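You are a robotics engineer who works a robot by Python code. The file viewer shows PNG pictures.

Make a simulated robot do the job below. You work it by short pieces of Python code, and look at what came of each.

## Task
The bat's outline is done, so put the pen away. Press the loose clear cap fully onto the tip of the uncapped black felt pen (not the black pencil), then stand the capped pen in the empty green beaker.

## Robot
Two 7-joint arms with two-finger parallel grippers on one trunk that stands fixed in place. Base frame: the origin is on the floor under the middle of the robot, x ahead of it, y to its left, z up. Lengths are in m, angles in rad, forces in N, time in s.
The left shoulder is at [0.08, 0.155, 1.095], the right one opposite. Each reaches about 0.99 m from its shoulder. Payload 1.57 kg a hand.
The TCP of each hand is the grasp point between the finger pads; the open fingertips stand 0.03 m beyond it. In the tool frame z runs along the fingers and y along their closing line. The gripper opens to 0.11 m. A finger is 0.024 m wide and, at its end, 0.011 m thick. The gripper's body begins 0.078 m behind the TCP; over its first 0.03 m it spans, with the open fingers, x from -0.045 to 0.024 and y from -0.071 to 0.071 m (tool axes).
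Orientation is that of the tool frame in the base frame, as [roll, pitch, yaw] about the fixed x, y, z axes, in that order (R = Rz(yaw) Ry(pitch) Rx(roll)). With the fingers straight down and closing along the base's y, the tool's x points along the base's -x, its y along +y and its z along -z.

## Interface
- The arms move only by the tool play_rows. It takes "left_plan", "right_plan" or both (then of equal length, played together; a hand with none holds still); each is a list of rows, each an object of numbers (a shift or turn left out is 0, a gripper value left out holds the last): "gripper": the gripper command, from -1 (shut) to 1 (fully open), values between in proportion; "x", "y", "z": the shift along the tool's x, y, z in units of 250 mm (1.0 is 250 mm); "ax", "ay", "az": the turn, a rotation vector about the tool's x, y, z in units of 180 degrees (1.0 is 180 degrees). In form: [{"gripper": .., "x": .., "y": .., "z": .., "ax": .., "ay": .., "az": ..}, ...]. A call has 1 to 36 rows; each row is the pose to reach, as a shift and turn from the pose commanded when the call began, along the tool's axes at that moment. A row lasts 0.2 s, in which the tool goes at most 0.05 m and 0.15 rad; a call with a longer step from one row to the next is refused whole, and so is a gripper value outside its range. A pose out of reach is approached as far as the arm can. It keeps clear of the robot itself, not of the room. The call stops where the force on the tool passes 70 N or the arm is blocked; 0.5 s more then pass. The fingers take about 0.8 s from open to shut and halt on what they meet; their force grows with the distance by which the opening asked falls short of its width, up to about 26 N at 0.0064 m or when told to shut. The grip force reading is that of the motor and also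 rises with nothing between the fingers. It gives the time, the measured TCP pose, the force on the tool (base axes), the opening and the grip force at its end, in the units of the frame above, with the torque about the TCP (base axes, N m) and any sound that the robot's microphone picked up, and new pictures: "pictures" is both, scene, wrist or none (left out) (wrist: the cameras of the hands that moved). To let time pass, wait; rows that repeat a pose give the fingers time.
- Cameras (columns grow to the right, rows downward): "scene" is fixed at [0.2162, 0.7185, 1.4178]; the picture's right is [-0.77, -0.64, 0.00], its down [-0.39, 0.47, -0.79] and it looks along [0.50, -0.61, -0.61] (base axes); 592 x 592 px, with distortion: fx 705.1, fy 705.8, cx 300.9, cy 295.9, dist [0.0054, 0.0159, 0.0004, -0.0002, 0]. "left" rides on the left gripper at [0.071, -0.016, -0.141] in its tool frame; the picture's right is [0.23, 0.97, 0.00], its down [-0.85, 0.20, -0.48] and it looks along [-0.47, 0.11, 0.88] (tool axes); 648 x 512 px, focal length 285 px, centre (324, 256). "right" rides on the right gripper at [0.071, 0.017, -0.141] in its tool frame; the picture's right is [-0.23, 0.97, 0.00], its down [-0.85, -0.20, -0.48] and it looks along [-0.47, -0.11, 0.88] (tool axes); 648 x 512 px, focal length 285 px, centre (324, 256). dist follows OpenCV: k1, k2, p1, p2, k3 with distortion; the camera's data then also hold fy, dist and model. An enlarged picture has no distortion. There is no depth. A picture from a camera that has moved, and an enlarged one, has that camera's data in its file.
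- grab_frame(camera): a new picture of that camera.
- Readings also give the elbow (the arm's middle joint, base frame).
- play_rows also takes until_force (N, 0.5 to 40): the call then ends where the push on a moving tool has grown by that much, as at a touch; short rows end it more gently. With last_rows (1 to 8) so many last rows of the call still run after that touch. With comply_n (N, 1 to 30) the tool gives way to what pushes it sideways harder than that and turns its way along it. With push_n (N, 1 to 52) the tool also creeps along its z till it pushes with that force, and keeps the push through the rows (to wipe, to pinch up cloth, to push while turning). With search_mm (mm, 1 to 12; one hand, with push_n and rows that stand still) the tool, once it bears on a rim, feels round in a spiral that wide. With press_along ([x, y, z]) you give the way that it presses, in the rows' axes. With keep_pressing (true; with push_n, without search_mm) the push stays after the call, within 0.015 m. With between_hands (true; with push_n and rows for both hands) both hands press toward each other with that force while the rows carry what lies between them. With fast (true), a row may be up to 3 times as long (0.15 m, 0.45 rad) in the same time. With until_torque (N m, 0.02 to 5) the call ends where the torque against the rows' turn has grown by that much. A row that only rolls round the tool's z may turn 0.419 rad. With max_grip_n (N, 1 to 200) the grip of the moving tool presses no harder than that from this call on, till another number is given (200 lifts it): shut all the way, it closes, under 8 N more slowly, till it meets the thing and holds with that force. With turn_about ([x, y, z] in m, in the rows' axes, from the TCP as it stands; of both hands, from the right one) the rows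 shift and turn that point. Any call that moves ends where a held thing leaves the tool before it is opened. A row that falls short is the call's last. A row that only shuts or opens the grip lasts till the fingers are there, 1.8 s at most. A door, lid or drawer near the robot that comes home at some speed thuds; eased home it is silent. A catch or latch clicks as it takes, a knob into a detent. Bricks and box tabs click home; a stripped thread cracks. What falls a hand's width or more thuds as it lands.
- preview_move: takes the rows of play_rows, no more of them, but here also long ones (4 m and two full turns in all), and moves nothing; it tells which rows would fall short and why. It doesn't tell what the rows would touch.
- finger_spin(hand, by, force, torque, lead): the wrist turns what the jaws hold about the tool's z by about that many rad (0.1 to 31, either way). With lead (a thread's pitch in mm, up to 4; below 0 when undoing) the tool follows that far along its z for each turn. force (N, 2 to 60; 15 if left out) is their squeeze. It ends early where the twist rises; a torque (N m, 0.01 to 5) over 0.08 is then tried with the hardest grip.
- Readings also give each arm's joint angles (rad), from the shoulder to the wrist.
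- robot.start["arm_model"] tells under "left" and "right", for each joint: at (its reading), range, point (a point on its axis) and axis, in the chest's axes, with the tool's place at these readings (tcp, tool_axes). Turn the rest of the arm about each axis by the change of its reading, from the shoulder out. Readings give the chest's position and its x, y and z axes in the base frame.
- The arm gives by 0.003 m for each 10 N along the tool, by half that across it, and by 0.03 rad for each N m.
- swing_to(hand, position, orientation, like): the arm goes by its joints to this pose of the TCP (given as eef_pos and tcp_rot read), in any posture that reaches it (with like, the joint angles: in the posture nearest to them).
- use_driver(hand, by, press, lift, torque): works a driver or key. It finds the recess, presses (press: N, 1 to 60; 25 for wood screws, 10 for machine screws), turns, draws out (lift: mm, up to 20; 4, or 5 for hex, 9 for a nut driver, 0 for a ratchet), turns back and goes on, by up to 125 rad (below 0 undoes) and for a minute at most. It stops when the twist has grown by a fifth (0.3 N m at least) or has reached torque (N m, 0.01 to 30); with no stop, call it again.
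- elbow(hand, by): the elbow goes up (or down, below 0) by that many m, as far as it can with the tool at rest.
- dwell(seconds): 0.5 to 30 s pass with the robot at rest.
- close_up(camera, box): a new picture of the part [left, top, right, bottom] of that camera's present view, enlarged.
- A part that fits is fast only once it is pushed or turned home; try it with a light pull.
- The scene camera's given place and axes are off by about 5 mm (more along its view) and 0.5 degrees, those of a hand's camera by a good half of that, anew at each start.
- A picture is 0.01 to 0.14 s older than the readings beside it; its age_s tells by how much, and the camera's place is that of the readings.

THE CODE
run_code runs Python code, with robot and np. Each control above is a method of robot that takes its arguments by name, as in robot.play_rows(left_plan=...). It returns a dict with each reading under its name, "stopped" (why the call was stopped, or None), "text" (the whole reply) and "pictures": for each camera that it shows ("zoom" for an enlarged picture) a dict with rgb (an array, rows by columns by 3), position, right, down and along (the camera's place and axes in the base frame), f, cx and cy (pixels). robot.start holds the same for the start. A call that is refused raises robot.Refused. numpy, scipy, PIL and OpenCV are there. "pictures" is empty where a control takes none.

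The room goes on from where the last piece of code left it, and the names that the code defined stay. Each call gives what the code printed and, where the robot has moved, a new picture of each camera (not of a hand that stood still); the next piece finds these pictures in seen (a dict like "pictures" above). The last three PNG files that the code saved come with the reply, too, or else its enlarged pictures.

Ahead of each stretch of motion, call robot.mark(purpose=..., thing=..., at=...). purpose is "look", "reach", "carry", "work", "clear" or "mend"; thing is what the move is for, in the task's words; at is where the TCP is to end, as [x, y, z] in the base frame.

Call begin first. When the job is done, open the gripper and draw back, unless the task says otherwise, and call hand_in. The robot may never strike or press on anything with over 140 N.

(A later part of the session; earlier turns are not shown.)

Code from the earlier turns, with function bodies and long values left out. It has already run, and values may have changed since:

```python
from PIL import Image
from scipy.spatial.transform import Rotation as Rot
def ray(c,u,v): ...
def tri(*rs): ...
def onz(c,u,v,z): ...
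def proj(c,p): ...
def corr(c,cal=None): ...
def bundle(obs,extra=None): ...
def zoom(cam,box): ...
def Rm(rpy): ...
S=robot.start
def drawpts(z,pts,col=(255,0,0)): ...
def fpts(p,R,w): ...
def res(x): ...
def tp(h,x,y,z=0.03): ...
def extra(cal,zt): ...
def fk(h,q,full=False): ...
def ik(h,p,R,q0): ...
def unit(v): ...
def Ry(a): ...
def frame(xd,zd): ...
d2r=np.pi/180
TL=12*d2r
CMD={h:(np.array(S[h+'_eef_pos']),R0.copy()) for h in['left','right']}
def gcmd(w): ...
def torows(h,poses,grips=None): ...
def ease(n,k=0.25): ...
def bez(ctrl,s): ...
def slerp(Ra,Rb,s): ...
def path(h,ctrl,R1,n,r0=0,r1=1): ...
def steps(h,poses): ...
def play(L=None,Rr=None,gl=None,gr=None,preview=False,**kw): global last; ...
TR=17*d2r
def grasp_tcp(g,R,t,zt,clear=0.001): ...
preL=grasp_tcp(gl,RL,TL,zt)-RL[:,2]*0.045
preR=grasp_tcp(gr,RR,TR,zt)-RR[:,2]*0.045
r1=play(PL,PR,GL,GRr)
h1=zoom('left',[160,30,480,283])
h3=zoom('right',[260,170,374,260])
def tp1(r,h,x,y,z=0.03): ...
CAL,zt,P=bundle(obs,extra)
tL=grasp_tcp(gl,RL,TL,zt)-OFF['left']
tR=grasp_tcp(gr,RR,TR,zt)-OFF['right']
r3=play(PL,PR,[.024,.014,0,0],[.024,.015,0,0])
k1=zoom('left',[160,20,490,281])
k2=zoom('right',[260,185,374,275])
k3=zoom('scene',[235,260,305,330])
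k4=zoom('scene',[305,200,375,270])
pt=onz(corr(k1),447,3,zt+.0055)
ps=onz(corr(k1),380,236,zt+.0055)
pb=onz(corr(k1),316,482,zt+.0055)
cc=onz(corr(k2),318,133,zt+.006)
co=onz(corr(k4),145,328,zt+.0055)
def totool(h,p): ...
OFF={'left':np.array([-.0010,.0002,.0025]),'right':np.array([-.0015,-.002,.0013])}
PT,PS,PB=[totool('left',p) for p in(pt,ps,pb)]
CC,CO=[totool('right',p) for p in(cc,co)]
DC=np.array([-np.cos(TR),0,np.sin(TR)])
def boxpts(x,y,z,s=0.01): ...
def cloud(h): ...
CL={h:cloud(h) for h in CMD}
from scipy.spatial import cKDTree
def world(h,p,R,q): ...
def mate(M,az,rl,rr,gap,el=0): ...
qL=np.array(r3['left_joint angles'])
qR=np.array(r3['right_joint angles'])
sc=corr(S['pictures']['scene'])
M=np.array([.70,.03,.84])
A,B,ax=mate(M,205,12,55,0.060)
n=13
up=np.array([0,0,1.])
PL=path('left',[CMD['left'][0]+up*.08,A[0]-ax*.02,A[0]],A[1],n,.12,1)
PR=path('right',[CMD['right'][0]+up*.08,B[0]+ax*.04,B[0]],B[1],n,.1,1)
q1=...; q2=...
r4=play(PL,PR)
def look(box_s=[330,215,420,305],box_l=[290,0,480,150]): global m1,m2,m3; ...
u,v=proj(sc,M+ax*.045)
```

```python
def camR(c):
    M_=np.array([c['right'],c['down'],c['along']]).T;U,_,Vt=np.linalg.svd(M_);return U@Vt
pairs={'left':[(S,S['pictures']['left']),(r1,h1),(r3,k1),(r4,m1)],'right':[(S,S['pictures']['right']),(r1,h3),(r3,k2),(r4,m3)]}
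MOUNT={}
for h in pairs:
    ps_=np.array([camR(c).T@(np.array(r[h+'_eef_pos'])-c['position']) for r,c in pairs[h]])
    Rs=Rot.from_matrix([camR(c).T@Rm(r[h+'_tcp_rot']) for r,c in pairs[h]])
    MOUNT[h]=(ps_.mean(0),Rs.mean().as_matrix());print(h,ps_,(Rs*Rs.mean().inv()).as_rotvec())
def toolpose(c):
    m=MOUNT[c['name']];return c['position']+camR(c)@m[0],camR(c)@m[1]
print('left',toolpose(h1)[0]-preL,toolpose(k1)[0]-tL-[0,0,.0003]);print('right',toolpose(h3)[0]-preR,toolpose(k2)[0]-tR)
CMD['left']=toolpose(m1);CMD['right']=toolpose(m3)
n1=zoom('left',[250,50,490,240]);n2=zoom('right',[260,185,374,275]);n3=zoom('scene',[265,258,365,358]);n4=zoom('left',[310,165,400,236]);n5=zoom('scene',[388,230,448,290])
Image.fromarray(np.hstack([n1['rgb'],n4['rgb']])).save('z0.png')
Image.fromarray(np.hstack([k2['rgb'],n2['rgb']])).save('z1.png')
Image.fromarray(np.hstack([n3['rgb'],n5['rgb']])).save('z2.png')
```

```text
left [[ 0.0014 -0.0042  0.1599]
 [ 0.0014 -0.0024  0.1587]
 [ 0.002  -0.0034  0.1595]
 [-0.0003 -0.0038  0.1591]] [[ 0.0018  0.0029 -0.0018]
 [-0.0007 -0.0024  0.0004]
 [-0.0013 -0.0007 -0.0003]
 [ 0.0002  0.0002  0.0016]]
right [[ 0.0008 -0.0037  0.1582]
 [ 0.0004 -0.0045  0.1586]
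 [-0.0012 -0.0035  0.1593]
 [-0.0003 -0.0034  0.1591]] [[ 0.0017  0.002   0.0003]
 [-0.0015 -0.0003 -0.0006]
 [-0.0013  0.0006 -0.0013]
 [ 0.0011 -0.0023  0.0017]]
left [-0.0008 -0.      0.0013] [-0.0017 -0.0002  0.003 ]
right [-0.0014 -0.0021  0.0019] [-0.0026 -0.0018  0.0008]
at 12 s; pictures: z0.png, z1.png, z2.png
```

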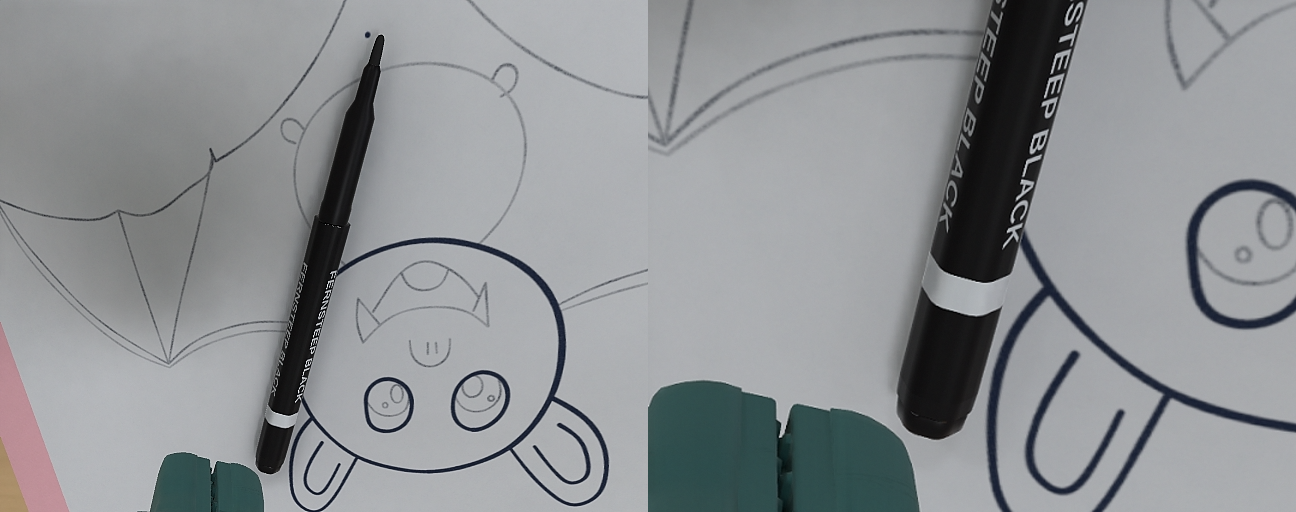

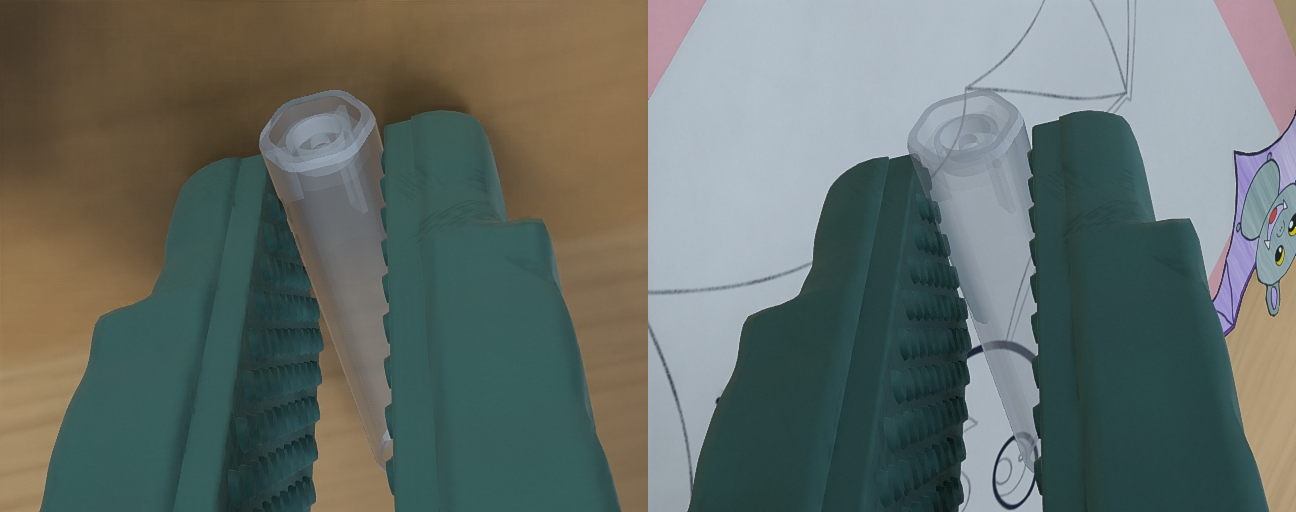

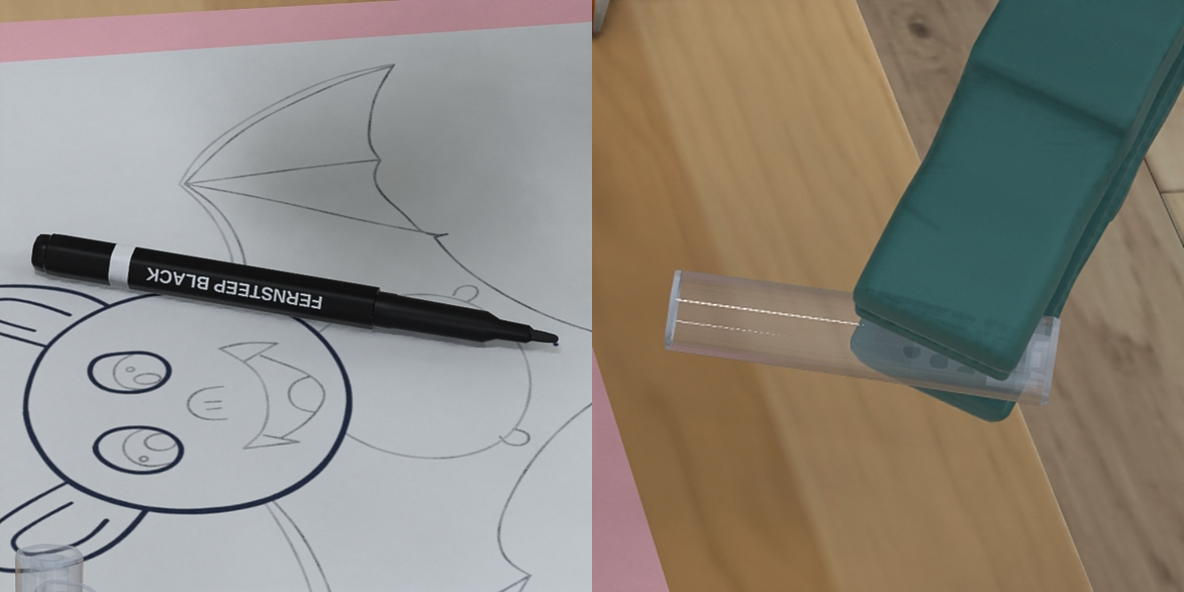

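```python
print(tri(ray(corr(n1),381,34),ray(corr(n3),558,339)),tri(ray(corr(n1),331,223),ray(corr(n3),374,308)),tri(ray(corr(n1),268,464),ray(corr(n3),35,252)))
pt=onz(corr(n1),381,34,zt+.005);ps=onz(corr(n1),331,223,zt+.005);pb=onz(corr(n1),268,464,zt+.005)
dp=unit(pt-pb);print(pt,ps,pb,np.degrees(np.arctan2(dp[1],dp[0])),np.linalg.norm(pt-pb),np.linalg.norm(pt-ps))
print('dia',41/n3['f']*((ps-n3['position'])@n3['along']),79/n4['f']*((pb+dp*.025-n4['position'])@n4['along']))
TL=0.0
RL=frame(dp,[0,0,-1.]);gl=ps-dp*0.044
tL=np.array([gl[0],gl[1],zt+0.03])
preL=tL+up*0.008
n=8
PL=path('left',[preL+up*.04,preL],RL,n,0,.7)
GL=[.012,.024,.032,.032,.032,.032,.032,.032]
q1=np.array(r4['left_joint angles']);q2=np.array(r4['right_joint angles']);W2=world('right',*CMD['right'],q2)
for a in PL:
    q1,e1=ik('left',*a,q1);print(round(cKDTree(world('left',*a,q1)).query(np.vstack([W2,CMD['right'][0]+CMD['right'][1]@CO]))[0].min(),3),end=' ')
play(PL,None,GL,preview=True)
```

```text
(array([0.6762, 0.0283, 0.7443]), [np.float64(0.0003792439514315069), np.float64(0.0003792439514315616)]) (array([0.7194, 0.0488, 0.7444]), [np.float64(0.0002184066240926778), np.float64(0.00021840662409259085)]) (array([0.8002, 0.0874, 0.7435]), [np.float64(0.0011665468016945452), np.float64(0.0011665468016945177)])
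[0.6759 0.0281 0.744 ] [0.7193 0.0488 0.744 ] [0.7986 0.0869 0.744 ] -154.3940215412725 0.13607104821582214 0.04814536770078101
dia 0.010551686642750188 0.010388303908700785
0.052 0.051 0.051 0.052 0.055 0.057 0.057 0.057 L steps (np.float64(0.015302265167940116), 0.0716178508562895)
every row is in reach
at 12 s; pictures: scene
```

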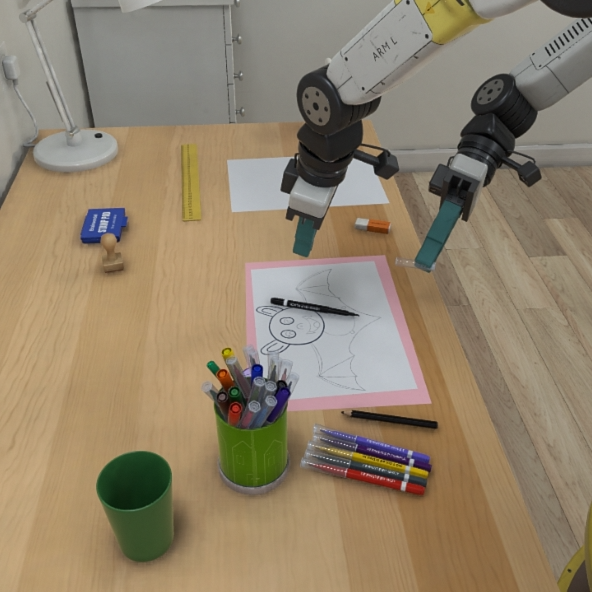

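```python
robot.mark(purpose="mend",thing="black felt pen, picked up again after it slipped",at=list(map(float,tL)))
r5=play(PL,None,[.032]*n)
if r5['stopped'] is None and r5['left_gripper_width']>0.028:
    p0=CMD['left'][0]
    PL=[(p0-up*d,RL) for d in [.002,.0035,.0045,.0052,.0058,.0064,.007,.0076,.0082,.0088]]
    r5=play(PL,None,until_force=2,pictures='wrist')
    c=r5['pictures']['left'];c['name']='left';print(toolpose(c)[0])
k1=zoom('left',[200,60,470,273]);k3=zoom('scene',[265,258,365,358])
Image.fromarray(k1['rgb']).save('z0.png');Image.fromarray(k3['rgb']).save('z1.png')
```

```text
time_s: 13.7
left_eef_pos: [0.759, 0.0672, 0.7785]
left_tcp_rot: [3.14, 0.001, -2.694]
left_ft_force: [-0.7, -0.5, -0.2]
left_wrist_torque: [-0.01, -0.04, 0.03]
left_gripper_width: 0.0322
left_grip_force: 0.0
left_joint angles: [-0.19, 1.223, -0.171, 1.016, 0.0, 0.923, 0.578]
left_elbow: [0.4557, 0.1048, 1.1999]
right_eef_pos: [0.6121, -0.0461, 0.8566]
right_tcp_rot: [2.213, 0.185, -2.922]
right_ft_force: [0.0, -0.4, 0.7]
right_wrist_torque: [0.0, -0.03, 0.0]
right_gripper_width: 0.0117
right_grip_force: 25.8
right_joint angles: [0.593, 1.051, 0.606, 1.656, 0.318, 0.801, -0.757]
right_elbow: [0.3899, -0.362, 1.2286]
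left joints allow a turn about the tool's z of: [4.014, -2.793]
chest position: [0.0849, 0.0001, 1.0943]
chest axes: [[1.0, 0.0, -0.0043], [0.0, 1.0, 0.0007], [0.0043, -0.0007, 1.0]]
left meas-cmd [-0.     -0.0006  0.0015] [ 0.0019 -0.0002  0.0007]
right meas-cmd [ 0.001  -0.0002  0.0001] [-0.0014  0.0026  0.0014]
time_s: 16.2
left_eef_pos: [0.7607, 0.0662, 0.7714]
left_tcp_rot: [3.14, 0.001, -2.694]
left_ft_force: [-0.5, 0.3, 0.3]
left_wrist_torque: [-0.03, 0.0, 0.01]
left_gripper_width: 0.0322
left_grip_force: 0.0
left_joint angles: [-0.188, 1.236, -0.171, 1.011, 0.002, 0.916, 0.578]
left_elbow: [0.4582, 0.1034, 1.1995]
right_eef_pos: [0.6121, -0.046, 0.8565]
right_tcp_rot: [2.213, 0.185, -2.922]
right_ft_force: [0.3, 0.0, 0.4]
right_wrist_torque: [0.0, -0.04, -0.05]
right_gripper_width: 0.0117
right_grip_force: 26.2
right_joint angles: [0.593, 1.051, 0.606, 1.655, 0.318, 0.801, -0.757]
right_elbow: [0.3861, -0.3598, 1.2315]
left joints allow a turn about the tool's z of: [4.014, -2.793]
chest position: [0.0848, 0.0001, 1.0943]
chest axes: [[1.0, 0.0, -0.0042], [0.0, 1.0, 0.0007], [0.0042, -0.0007, 1.0]]
stopped in row 10 (left hand): the force on the tool changed by as much as was asked; the commanded pose now lies on the row's line, as far along as the tool got
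left meas-cmd [ 0.0017 -0.0016  0.0032] [ 0.0019 -0.0002  0.0007]
right meas-cmd [ 0.001  -0.0001 -0.    ] [-0.0014  0.0026  0.0014]
[0.7578 0.0674 0.7704]
at 16 s; pictures: scene, left, z0.png, z1.png
```

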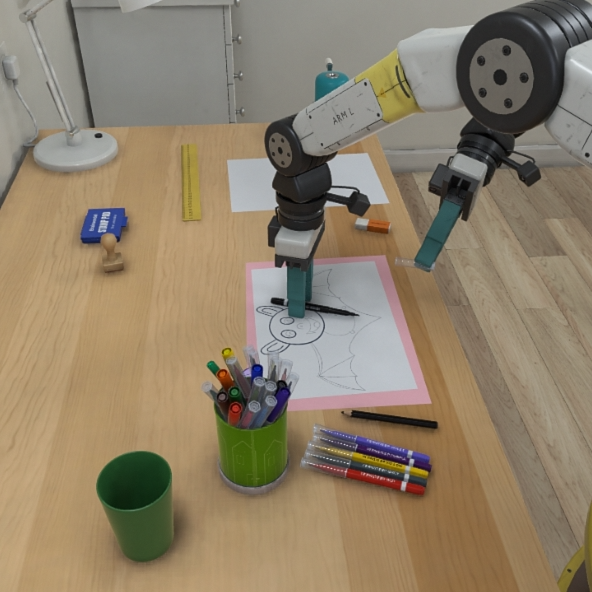

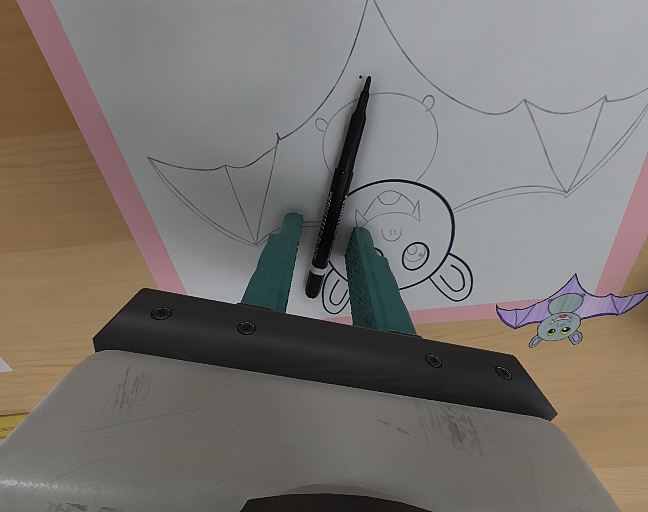

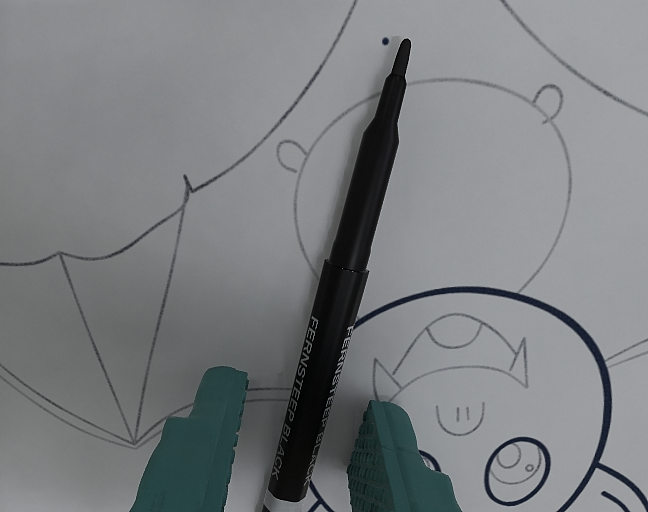

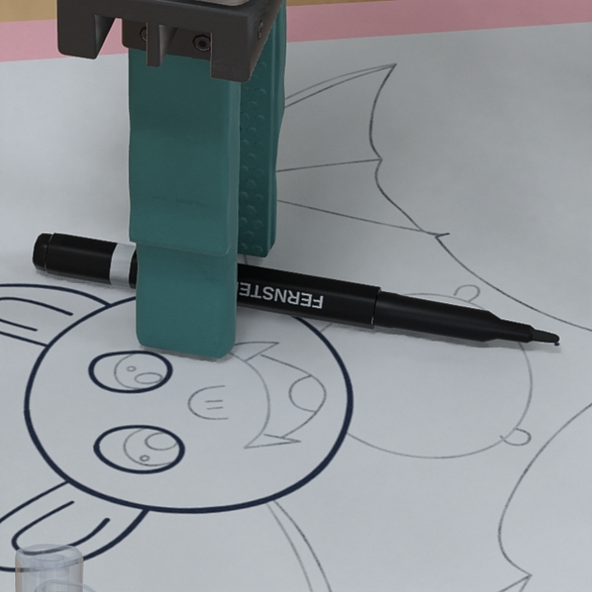

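```python
CMD['left']=(np.array([tL[0],tL[1]-.0007,0.7708]),RL)
p0=CMD['left'][0]+up*.0003
r6=play([(p0,RL)]*4,None,[.022,.014,0,0])
k1=zoom('left',[200,60,500,297]);k3=zoom('scene',[265,258,365,358])
if 0.007<r6['left_gripper_width']<0.013:
    r7=play([(p0+up*d,RL) for d in [.002,.007,.013,.018,.02]],None)
k5=zoom('left',[200,60,500,297]);k6=zoom('scene',[265,258,365,358])
Image.fromarray(np.hstack([k1['rgb'],k5['rgb']])).save('z0.png');Image.fromarray(np.hstack([k3['rgb'],k6['rgb']])).save('z1.png')
```

```text
time_s: 17.7
left_eef_pos: [0.7605, 0.0662, 0.7718]
left_tcp_rot: [3.137, 0.001, -2.695]
left_ft_force: [0.1, 0.4, 0.5]
left_mean force: [-0.22, -0.07, -0.02]
left_wrist_torque: [0.0, -0.02, -0.01]
left_gripper_width: 0.0099
left_grip_force: 26.1
left_joint angles: [-0.19, 1.237, -0.173, 1.005, 0.0, 0.923, 0.578]
left_elbow: [0.4582, 0.1034, 1.1995]
right_eef_pos: [0.6121, -0.046, 0.8565]
right_tcp_rot: [2.213, 0.185, -2.922]
right_ft_force: [0.6, 0.4, -0.3]
right_mean force: [0.14, 0.31, 0.23]
right_wrist_torque: [0.03, 0.02, -0.02]
right_gripper_width: 0.0117
right_grip_force: 26.2
right_joint angles: [0.593, 1.051, 0.606, 1.656, 0.318, 0.801, -0.757]
right_elbow: [0.3861, -0.3598, 1.2315]
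left joints allow a turn about the tool's z of: [4.014, -2.793]
chest position: [0.0849, 0.0001, 1.0943]
chest axes: [[1.0, 0.0, -0.0043], [0.0, 1.0, 0.0007], [0.0043, -0.0007, 1.0]]
left meas-cmd [ 0.0015 -0.0009  0.0007] [ 0.0046  0.0011 -0.0003]
right meas-cmd [ 0.001  -0.0001 -0.    ] [-0.0014  0.0026  0.0014]
time_s: 19.3
left_eef_pos: [0.7601, 0.0667, 0.7913]
left_tcp_rot: [3.137, 0.001, -2.695]
left_ft_force: [-0.7, 1.3, -0.2]
left_wrist_torque: [0.0, -0.02, 0.01]
left_gripper_width: 0.0099
left_grip_force: 26.0
left_joint angles: [-0.195, 1.203, -0.175, 1.018, 0.0, 0.946, 0.578]
left_elbow: [0.4555, 0.1083, 1.2109]
right_eef_pos: [0.6121, -0.046, 0.8565]
right_tcp_rot: [2.213, 0.185, -2.922]
right_ft_force: [0.3, -0.1, 0.4]
right_wrist_torque: [0.01, -0.01, 0.03]
right_gripper_width: 0.0117
right_grip_force: 26.3
right_joint angles: [0.593, 1.051, 0.606, 1.656, 0.318, 0.801, -0.757]
right_elbow: [0.3861, -0.3598, 1.2315]
left joints allow a turn about the tool's z of: [4.014, -2.793]
chest position: [0.0849, 0.0001, 1.0943]
chest axes: [[1.0, 0.0, -0.0043], [0.0, 1.0, 0.0007], [0.0043, -0.0007, 1.0]]
left meas-cmd [ 0.0011 -0.0004  0.0002] [ 0.0046  0.0011 -0.0003]
right meas-cmd [ 0.001  -0.0001 -0.    ] [-0.0014  0.0026  0.0014]
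at 19 s; pictures: scene, left, z0.png, z1.png
```

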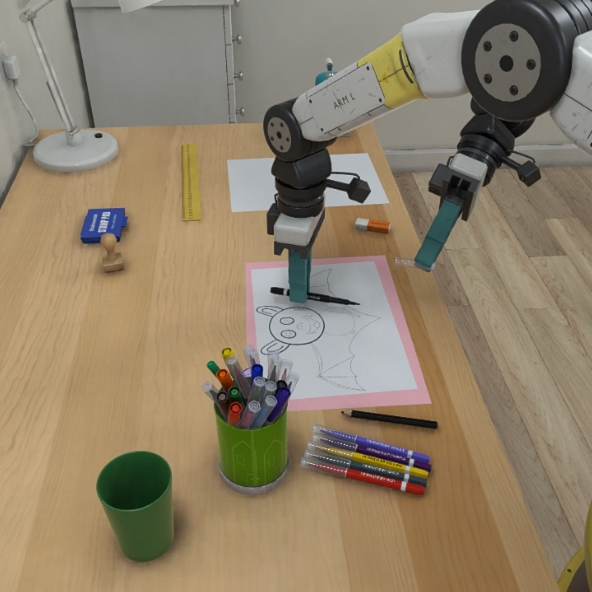

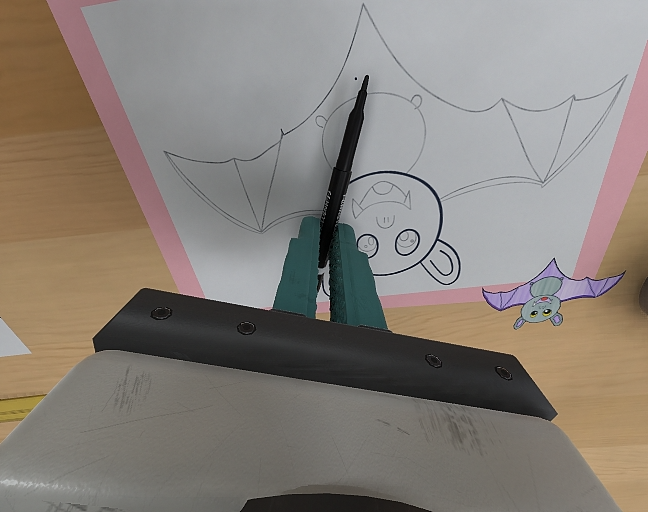

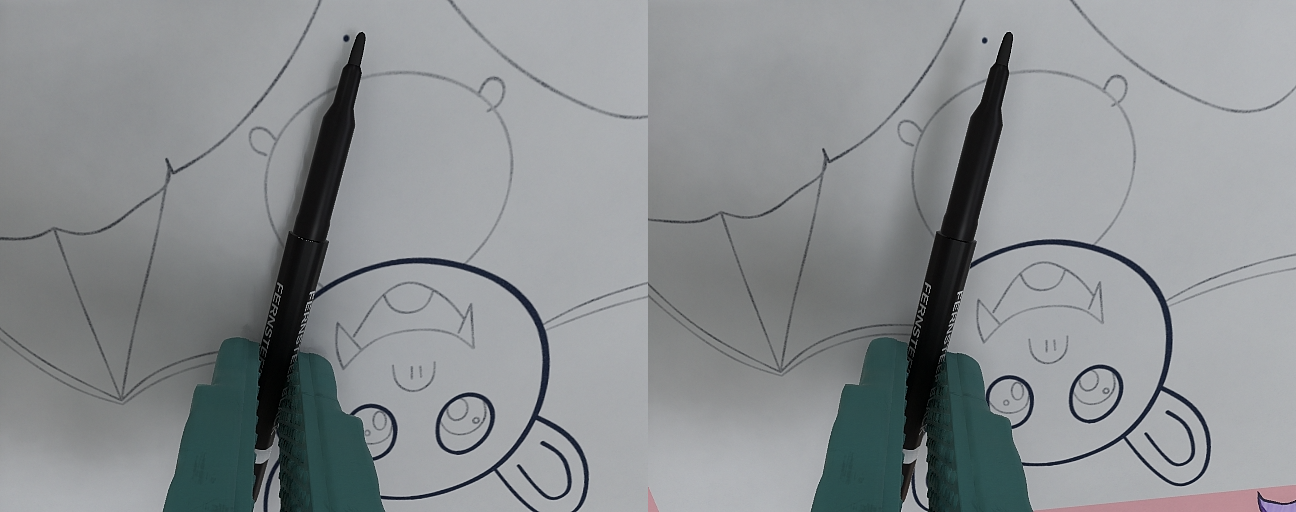

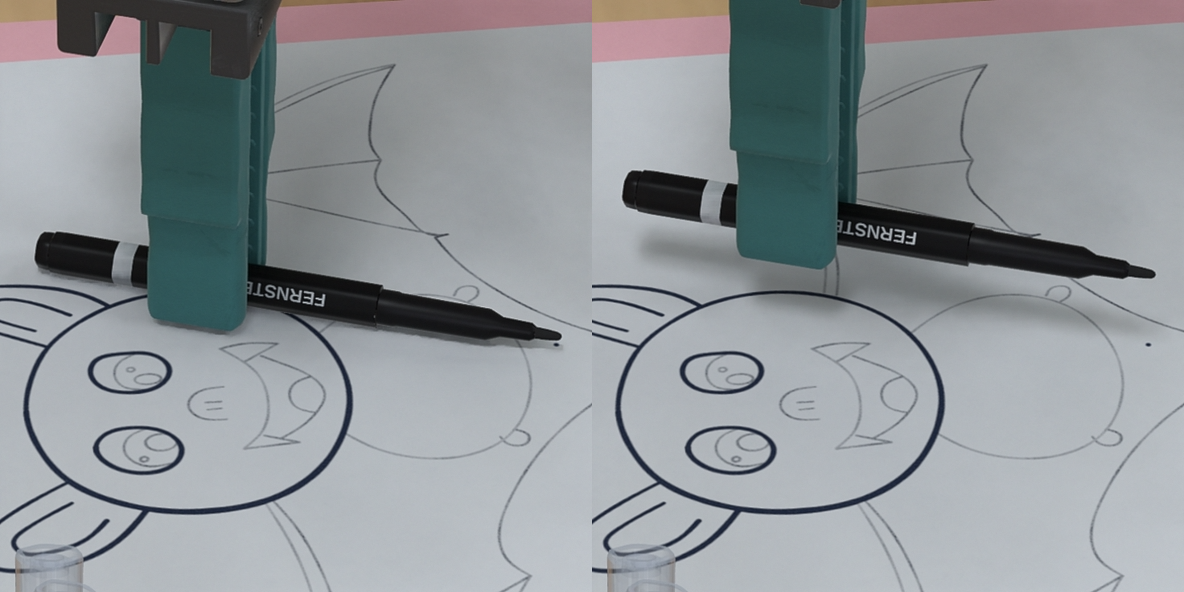

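```python
OFF={'left':np.array([.0003,-.0003,.0002]),'right':np.array([.0005,0,0])}
pt=onz(corr(k1),362,32,zt+.0055);ps=onz(corr(k1),308,238,zt+.0055)
print(tri(ray(corr(k1),362,32),ray(corr(k3),562,336)),tri(ray(corr(k1),308,238),ray(corr(k3),378,305)))
pl,Rl=toolpose(k1);PT=Rl.T@(pt-pl);PS=Rl.T@(ps-pl);print(PT,PS,pl)
pr,Rr_=CMD['right'];pr=pr+OFF['right']
co=pr+Rr_@CO;cc=pr+Rr_@CC
print(co,cc,proj(corr(n5),co),proj(corr(n5),cc),'seen (81,309) (461,361)', n5['f']/((co-n5['position'])@n5['along'])/1000)
ax=unit(-Rr_@DC);print(ax,unit(cc-co))
def leftpose(gap,rl=14):
    Rl=Rot.from_rotvec(ax*rl*d2r).as_matrix()@frame(ax,[0,0,-1.])
    return co-ax*gap-Rl@PS-OFF['left'],Rl
q1=np.array(r7['left_joint angles'])
for rl in(8,14,20):
    A=leftpose(0,rl);q,e=ik('left',*A,q1);print(rl,cKDTree(world('left',*A,q)).query(W2)[0].min(),q)
A=leftpose(.058)
PL=path('left',[CMD['left'][0]+up*.04,A[0]-ax*.012,A[0]],A[1],7)
for a in PL: print(a[0]+a[1]@PT-co)
play(PL,None,preview=True)
```

```text
(array([0.6754, 0.0276, 0.7454]), [np.float64(0.000443404553697611), np.float64(0.00044340455369775784)]) (array([0.7185, 0.048 , 0.7452]), [np.float64(0.0005170586577592381), np.float64(0.0005170586577594537)])
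[ 0.0927 -0.      0.0272] [ 0.0449 -0.0002  0.0272] [0.7586 0.0673 0.7716]
[ 0.6436 -0.0054  0.8402] [ 0.5948 -0.0293  0.8406] [ 78.529 306.575] [459.0346 359.0285] seen (81,309) (461,361) 6.889828127528883
[-0.8984 -0.4391 -0.0067] [-0.8981 -0.4397  0.0072]
8 0.04205678331432202 [-0.2516  0.8849 -0.1097  1.4938  0.0552  0.7072  0.5922]
14 0.045518461215628366 [-0.157   0.8526 -0.0228  1.5646  0.1013  0.6073  0.5079]
20 0.05182245583773951 [-0.0383  0.8344  0.0905  1.6268  0.1405  0.5153  0.4175]
[ 0.0319  0.032  -0.0717]
[ 0.0314  0.0299 -0.0578]
[ 0.0293  0.0261 -0.0417]
[ 0.0256  0.0208 -0.0261]
[ 0.0199  0.0143 -0.0116]
[ 0.0125  0.0075 -0.0017]
[ 0.0088  0.0049 -0.0003]
L steps (np.float64(0.016627335410839824), 0.046577466607594376)
every row is in reach
at 19 s; pictures: scene
```

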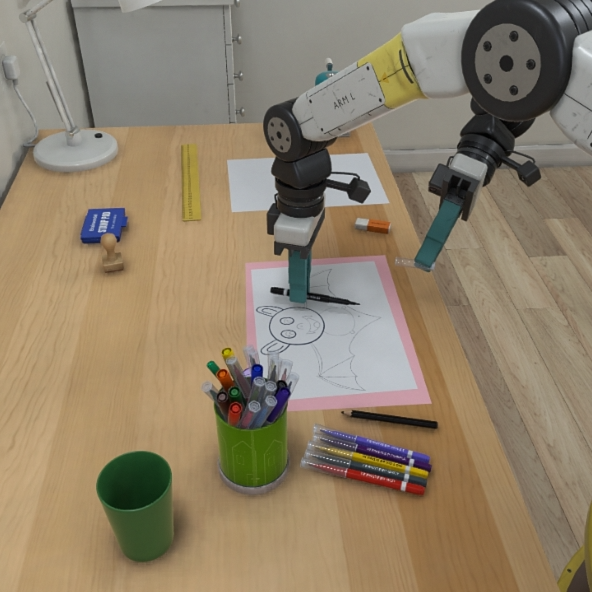

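```python
ax=unit(ax+unit(cc-co));PS[2]=PT[2]=0.0266
A=leftpose(.056,6)
PL=path('left',[CMD['left'][0]+up*.04,A[0]-ax*.012,A[0]],A[1],7)
robot.mark(purpose="carry",thing="black felt pen, its tip to the clear cap's mouth",at=list(map(float,A[0])))
r8=play(PL,None)
def look():
    global m1,m2,m3
    m1=zoom('left',[280,0,520,190]);m2=zoom('scene',[345,215,445,315]);m3=zoom('scene',[295,200,395,300])
    Image.fromarray(m1['rgb']).save('z0.png');Image.fromarray(np.hstack([m3['rgb'],m2['rgb']])).save('z1.png')
look()
```

```text
time_s: 21.1
left_eef_pos: [0.7327, 0.0423, 0.8668]
left_tcp_rot: [-3.038, 0.001, -2.687]
left_ft_force: [0.1, -0.2, 0.0]
left_wrist_torque: [0.0, -0.01, 0.0]
left_gripper_width: 0.0099
left_grip_force: 26.1
left_joint angles: [-0.213, 0.983, -0.127, 1.258, 0.042, 0.866, 0.569]
left_elbow: [0.4234, 0.1195, 1.2902]
right_eef_pos: [0.6124, -0.0459, 0.8554]
right_tcp_rot: [2.213, 0.185, -2.922]
right_ft_force: [0.2, 0.2, -0.8]
right_wrist_torque: [0.0, -0.02, 0.01]
right_gripper_width: 0.0117
right_grip_force: 26.6
right_joint angles: [0.593, 1.052, 0.604, 1.655, 0.318, 0.801, -0.757]
right_elbow: [0.3861, -0.3598, 1.2315]
left joints allow a turn about the tool's z of: [4.189, -2.967]
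chest position: [0.0848, 0.0001, 1.0943]
chest axes: [[1.0, 0.0, -0.0042], [0.0, 1.0, 0.0007], [0.0042, -0.0007, 1.0]]
left meas-cmd [0.     0.0004 0.0004] [ 0.0016 -0.0006 -0.0003]
right meas-cmd [ 0.0013 -0.     -0.0011] [-0.0014  0.0026  0.0014]
at 21 s; pictures: scene, left, z0.png, z1.png
```

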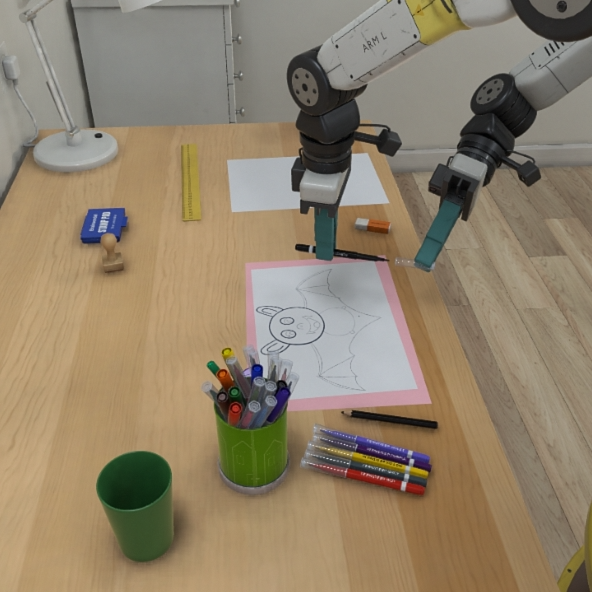

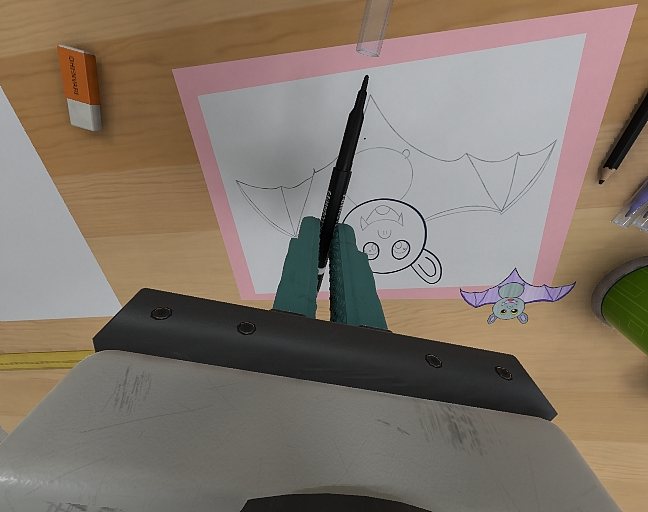

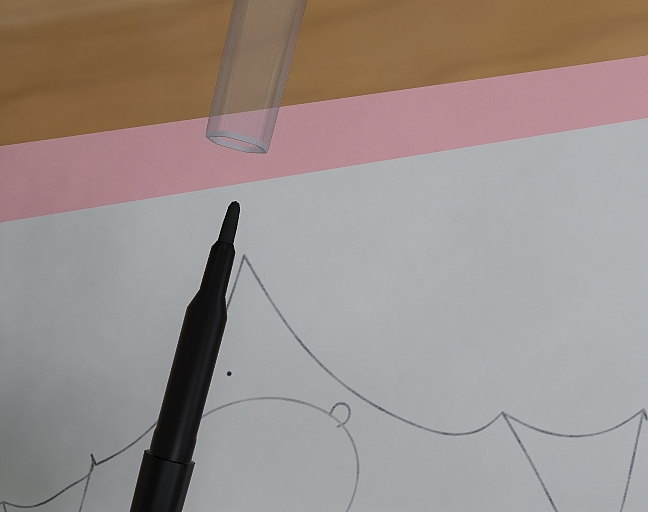

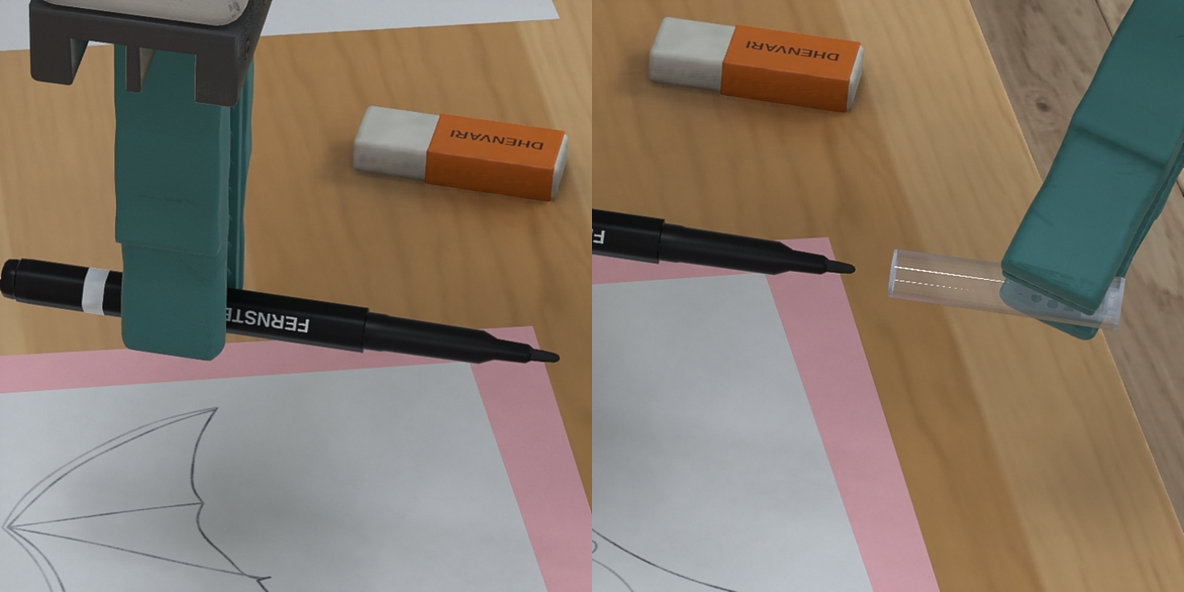

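```python
a1=zoom('left',[305,0,445,110]);a2=zoom('left',[280,90,420,200]);a3=zoom('scene',[380,232,440,292]);a4=zoom('scene',[335,228,395,288])
Image.fromarray(np.hstack([a1['rgb'],a2['rgb']])).save('z0.png');Image.fromarray(np.hstack([a3['rgb'],a4['rgb']])).save('z1.png')
```

```text
at 21 s; pictures: z0.png, z1.png
```

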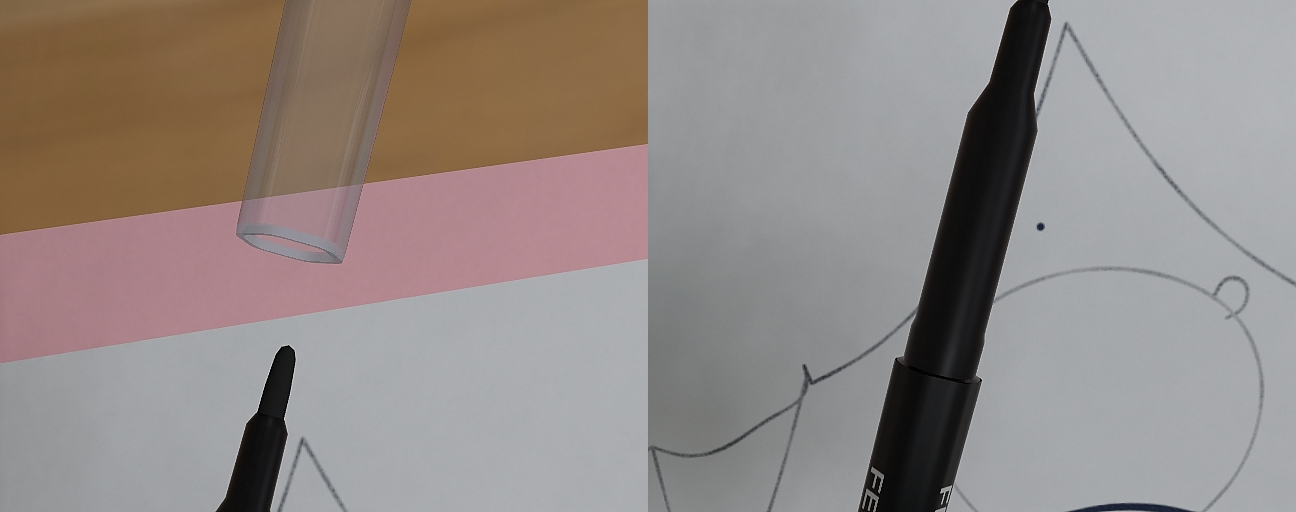

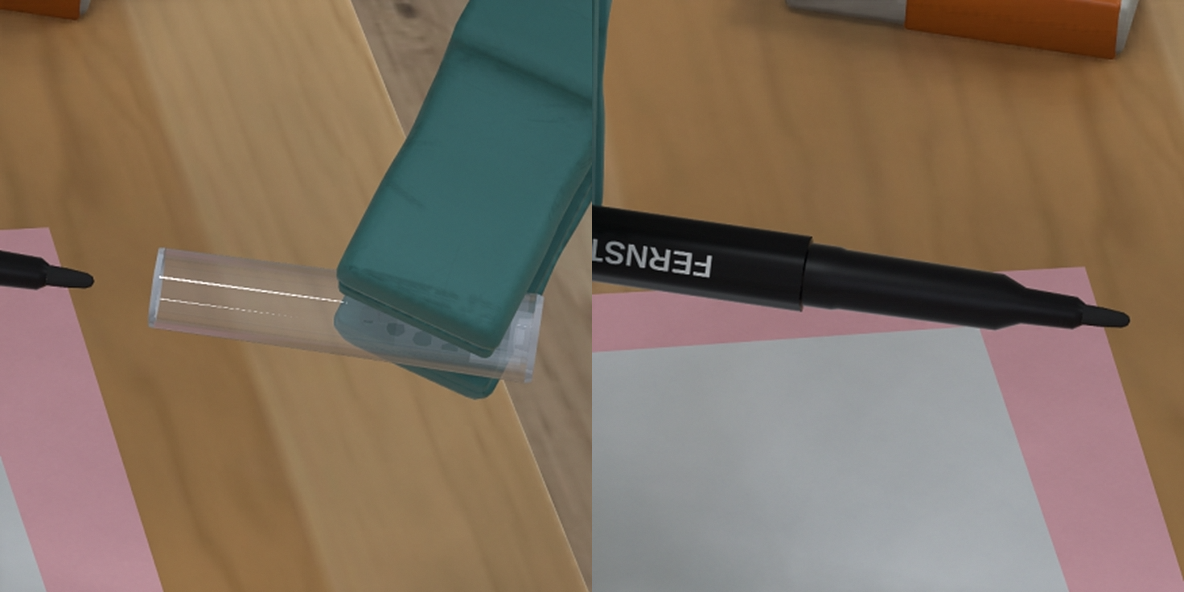

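```python
def plane(a,b):
    o,d1=ray(corr(a[0]),*a[1:]);_,d2=ray(corr(b[0]),*b[1:]);return o,unit(np.cross(d1,d2))
def line(pa,pb_,ref):
    d=unit(np.cross(pa[1],pb_[1]));d=d*np.sign(d@ax)
    o,r=ray(corr(ref[0]),*ref[1:]);t=((pa[0]-o)@pa[1])/(r@pa[1]);return o+r*t,d
cm,cd=line(plane((a1,290,248),(a1,348,0)),plane((a3,155,287.5),(a3,538,338.5)),(a3,155,287.5))
pen_pl=plane((a1,289,345),(a2,291,368)),plane((a3,94,281),(a4,215,274))
tpn,pd=line(*pen_pl,(a3,94,281));shn,_=line(*pen_pl,(a4,215,274))
Rl=CMD['left'][1]
print(cm,cd,tpn,pd,shn)
print('tool: cap dir',Rl.T@cd,'pen dir',Rl.T@pd,'mouth-tip',Rl.T@(cm-tpn),'mouth-shoulder',Rl.T@(cm-shn))
```

```text
[ 0.6442 -0.0057  0.8397] [-0.8889 -0.4581 -0.0013] [0.6509 0.0003 0.8409] [-0.8986 -0.4388  0.0011] [0.6933 0.021  0.8409]
tool: cap dir [ 0.9998 -0.0206  0.0037] pen dir [ 1.      0.0006 -0.001 ] mouth-tip [ 0.0086 -0.0022  0.0015] mouth-shoulder [ 0.0558 -0.0022  0.0015]
at 21 s; pictures: none, as the robot has not moved
```

```python
def realign(cm,cd,shn,pd,k=0.8):
    p,R=CMD['left'];dR=Rot.from_rotvec(np.cross(pd,cd)*k).as_matrix();R2=dR@R;d2=dR@pd
    sh_cmd=p+R@PS
    return (lambda gap:(sh_cmd+(cm-shn)-d2*gap-R2@PS,R2)),d2
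at,ax=realign(cm,cd,shn,pd)
a=at(.053);PL=[((a[0]+CMD['left'][0]+ax*.003)/2,slerp(CMD['left'][1],a[1],.5))]+[at(g) for g in(.050,.046,.041,.036,.032,.030)]
robot.mark(purpose="work",thing="clear cap onto the tip of the black felt pen",at=list(map(float,at(0)[0])))
r9=play(PL,None,until_force=2.5)
def look():
    global a1,a3
    a1=zoom('left',[240,20,470,202]);a3=zoom('scene',[355,215,445,305])
    Image.fromarray(a1['rgb']).save('z0.png');Image.fromarray(a3['rgb']).save('z1.png')
look()
```

```text
time_s: 23.0
left_eef_pos: [0.7102, 0.0288, 0.8666]
left_tcp_rot: [-3.041, 0.0, -2.673]
left_ft_force: [-0.1, 0.9, 0.5]
left_wrist_torque: [0.01, -0.01, 0.02]
left_gripper_width: 0.0099
left_grip_force: 26.0
left_joint angles: [-0.248, 0.939, -0.134, 1.365, 0.045, 0.806, 0.606]
left_elbow: [0.4102, 0.112, 1.3067]
right_eef_pos: [0.6123, -0.0459, 0.8555]
right_tcp_rot: [2.213, 0.185, -2.922]
right_ft_force: [0.0, -0.1, -0.5]
right_wrist_torque: [0.04, 0.01, -0.01]
right_gripper_width: 0.0117
right_grip_force: 26.0
right_joint angles: [0.593, 1.052, 0.604, 1.655, 0.318, 0.801, -0.757]
right_elbow: [0.3861, -0.3598, 1.2315]
left joints allow a turn about the tool's z of: [4.189, -2.967]
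chest position: [0.0847, 0.0001, 1.0943]
chest axes: [[1.0, 0.0, -0.0041], [0.0, 1.0, 0.0007], [0.0041, -0.0007, 1.0]]
left meas-cmd [ 0.0003 -0.0007  0.0012] [ 0.0029  0.0034 -0.0036]
right meas-cmd [ 0.0012 -0.     -0.001 ] [-0.0014  0.0026  0.0014]
at 23 s; pictures: scene, left, z0.png, z1.png
```

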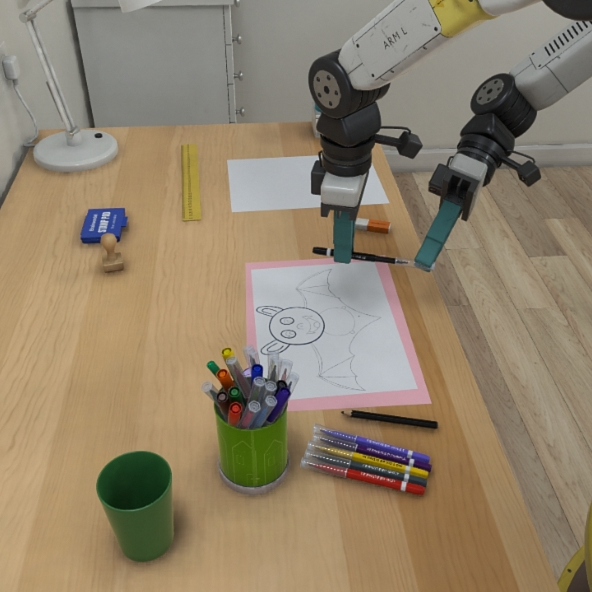

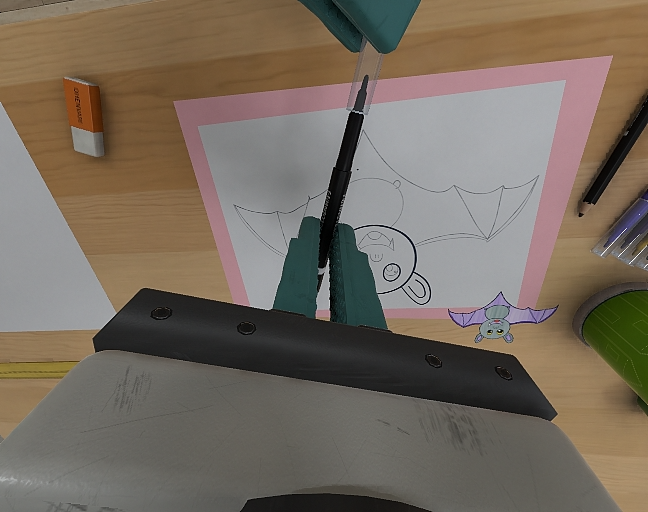

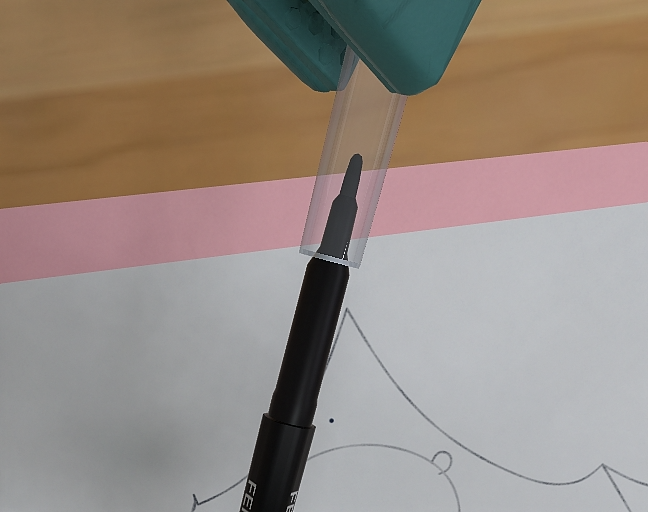

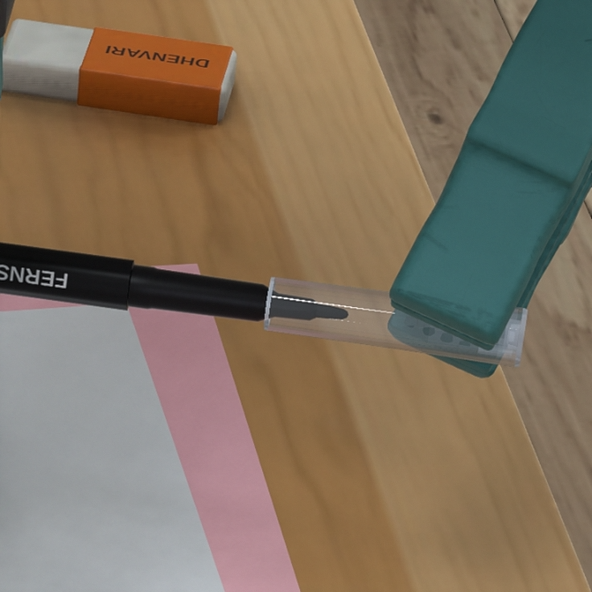

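```python
PL=[at(g) for g in(.026,.021,.016,.012,.009,.007,.0055,.0043,.0032,.0022,.0012,.0002)]
r10=play(PL,None,until_force=4)
look()
print(CMD['left'][1].T@r10['left_ft_force'],CMD['left'][1].T@r10['right_ft_force'])
```

```text
time_s: 25.7
left_eef_pos: [0.6851, 0.0157, 0.8677]
left_tcp_rot: [-3.04, 0.001, -2.672]
left_ft_force: [1.7, 1.3, -0.3]
left_wrist_torque: [0.05, -0.06, 0.01]
left_gripper_width: 0.0099
left_grip_force: 25.4
left_joint angles: [-0.288, 0.894, -0.14, 1.475, 0.044, 0.742, 0.634]
left_elbow: [0.3989, 0.1007, 1.3225]
right_eef_pos: [0.6116, -0.0474, 0.8555]
right_tcp_rot: [2.214, 0.188, -2.918]
right_ft_force: [-2.4, -1.4, -0.9]
right_wrist_torque: [0.0, 0.02, 0.04]
right_gripper_width: 0.0117
right_grip_force: 25.7
right_joint angles: [0.593, 1.051, 0.604, 1.655, 0.316, 0.803, -0.757]
right_elbow: [0.3868, -0.362, 1.2302]
left joints allow a turn about the tool's z of: [4.363, -2.967]
chest position: [0.0846, 0.0001, 1.0944]
chest axes: [[1.0, 0.0, -0.004], [0.0, 1.0, 0.0008], [0.004, -0.0008, 1.0]]
left meas-cmd [ 0.0018 -0.0003  0.0024] [ 0.0025  0.002  -0.0026]
right meas-cmd [ 0.0005 -0.0015 -0.001 ] [-0.0017 -0.0006  0.0052]
[-2.1048  0.4141  0.2617] [ 2.7757 -0.0607  0.9066]
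at 26 s; pictures: scene, left, z0.png, z1.png
```

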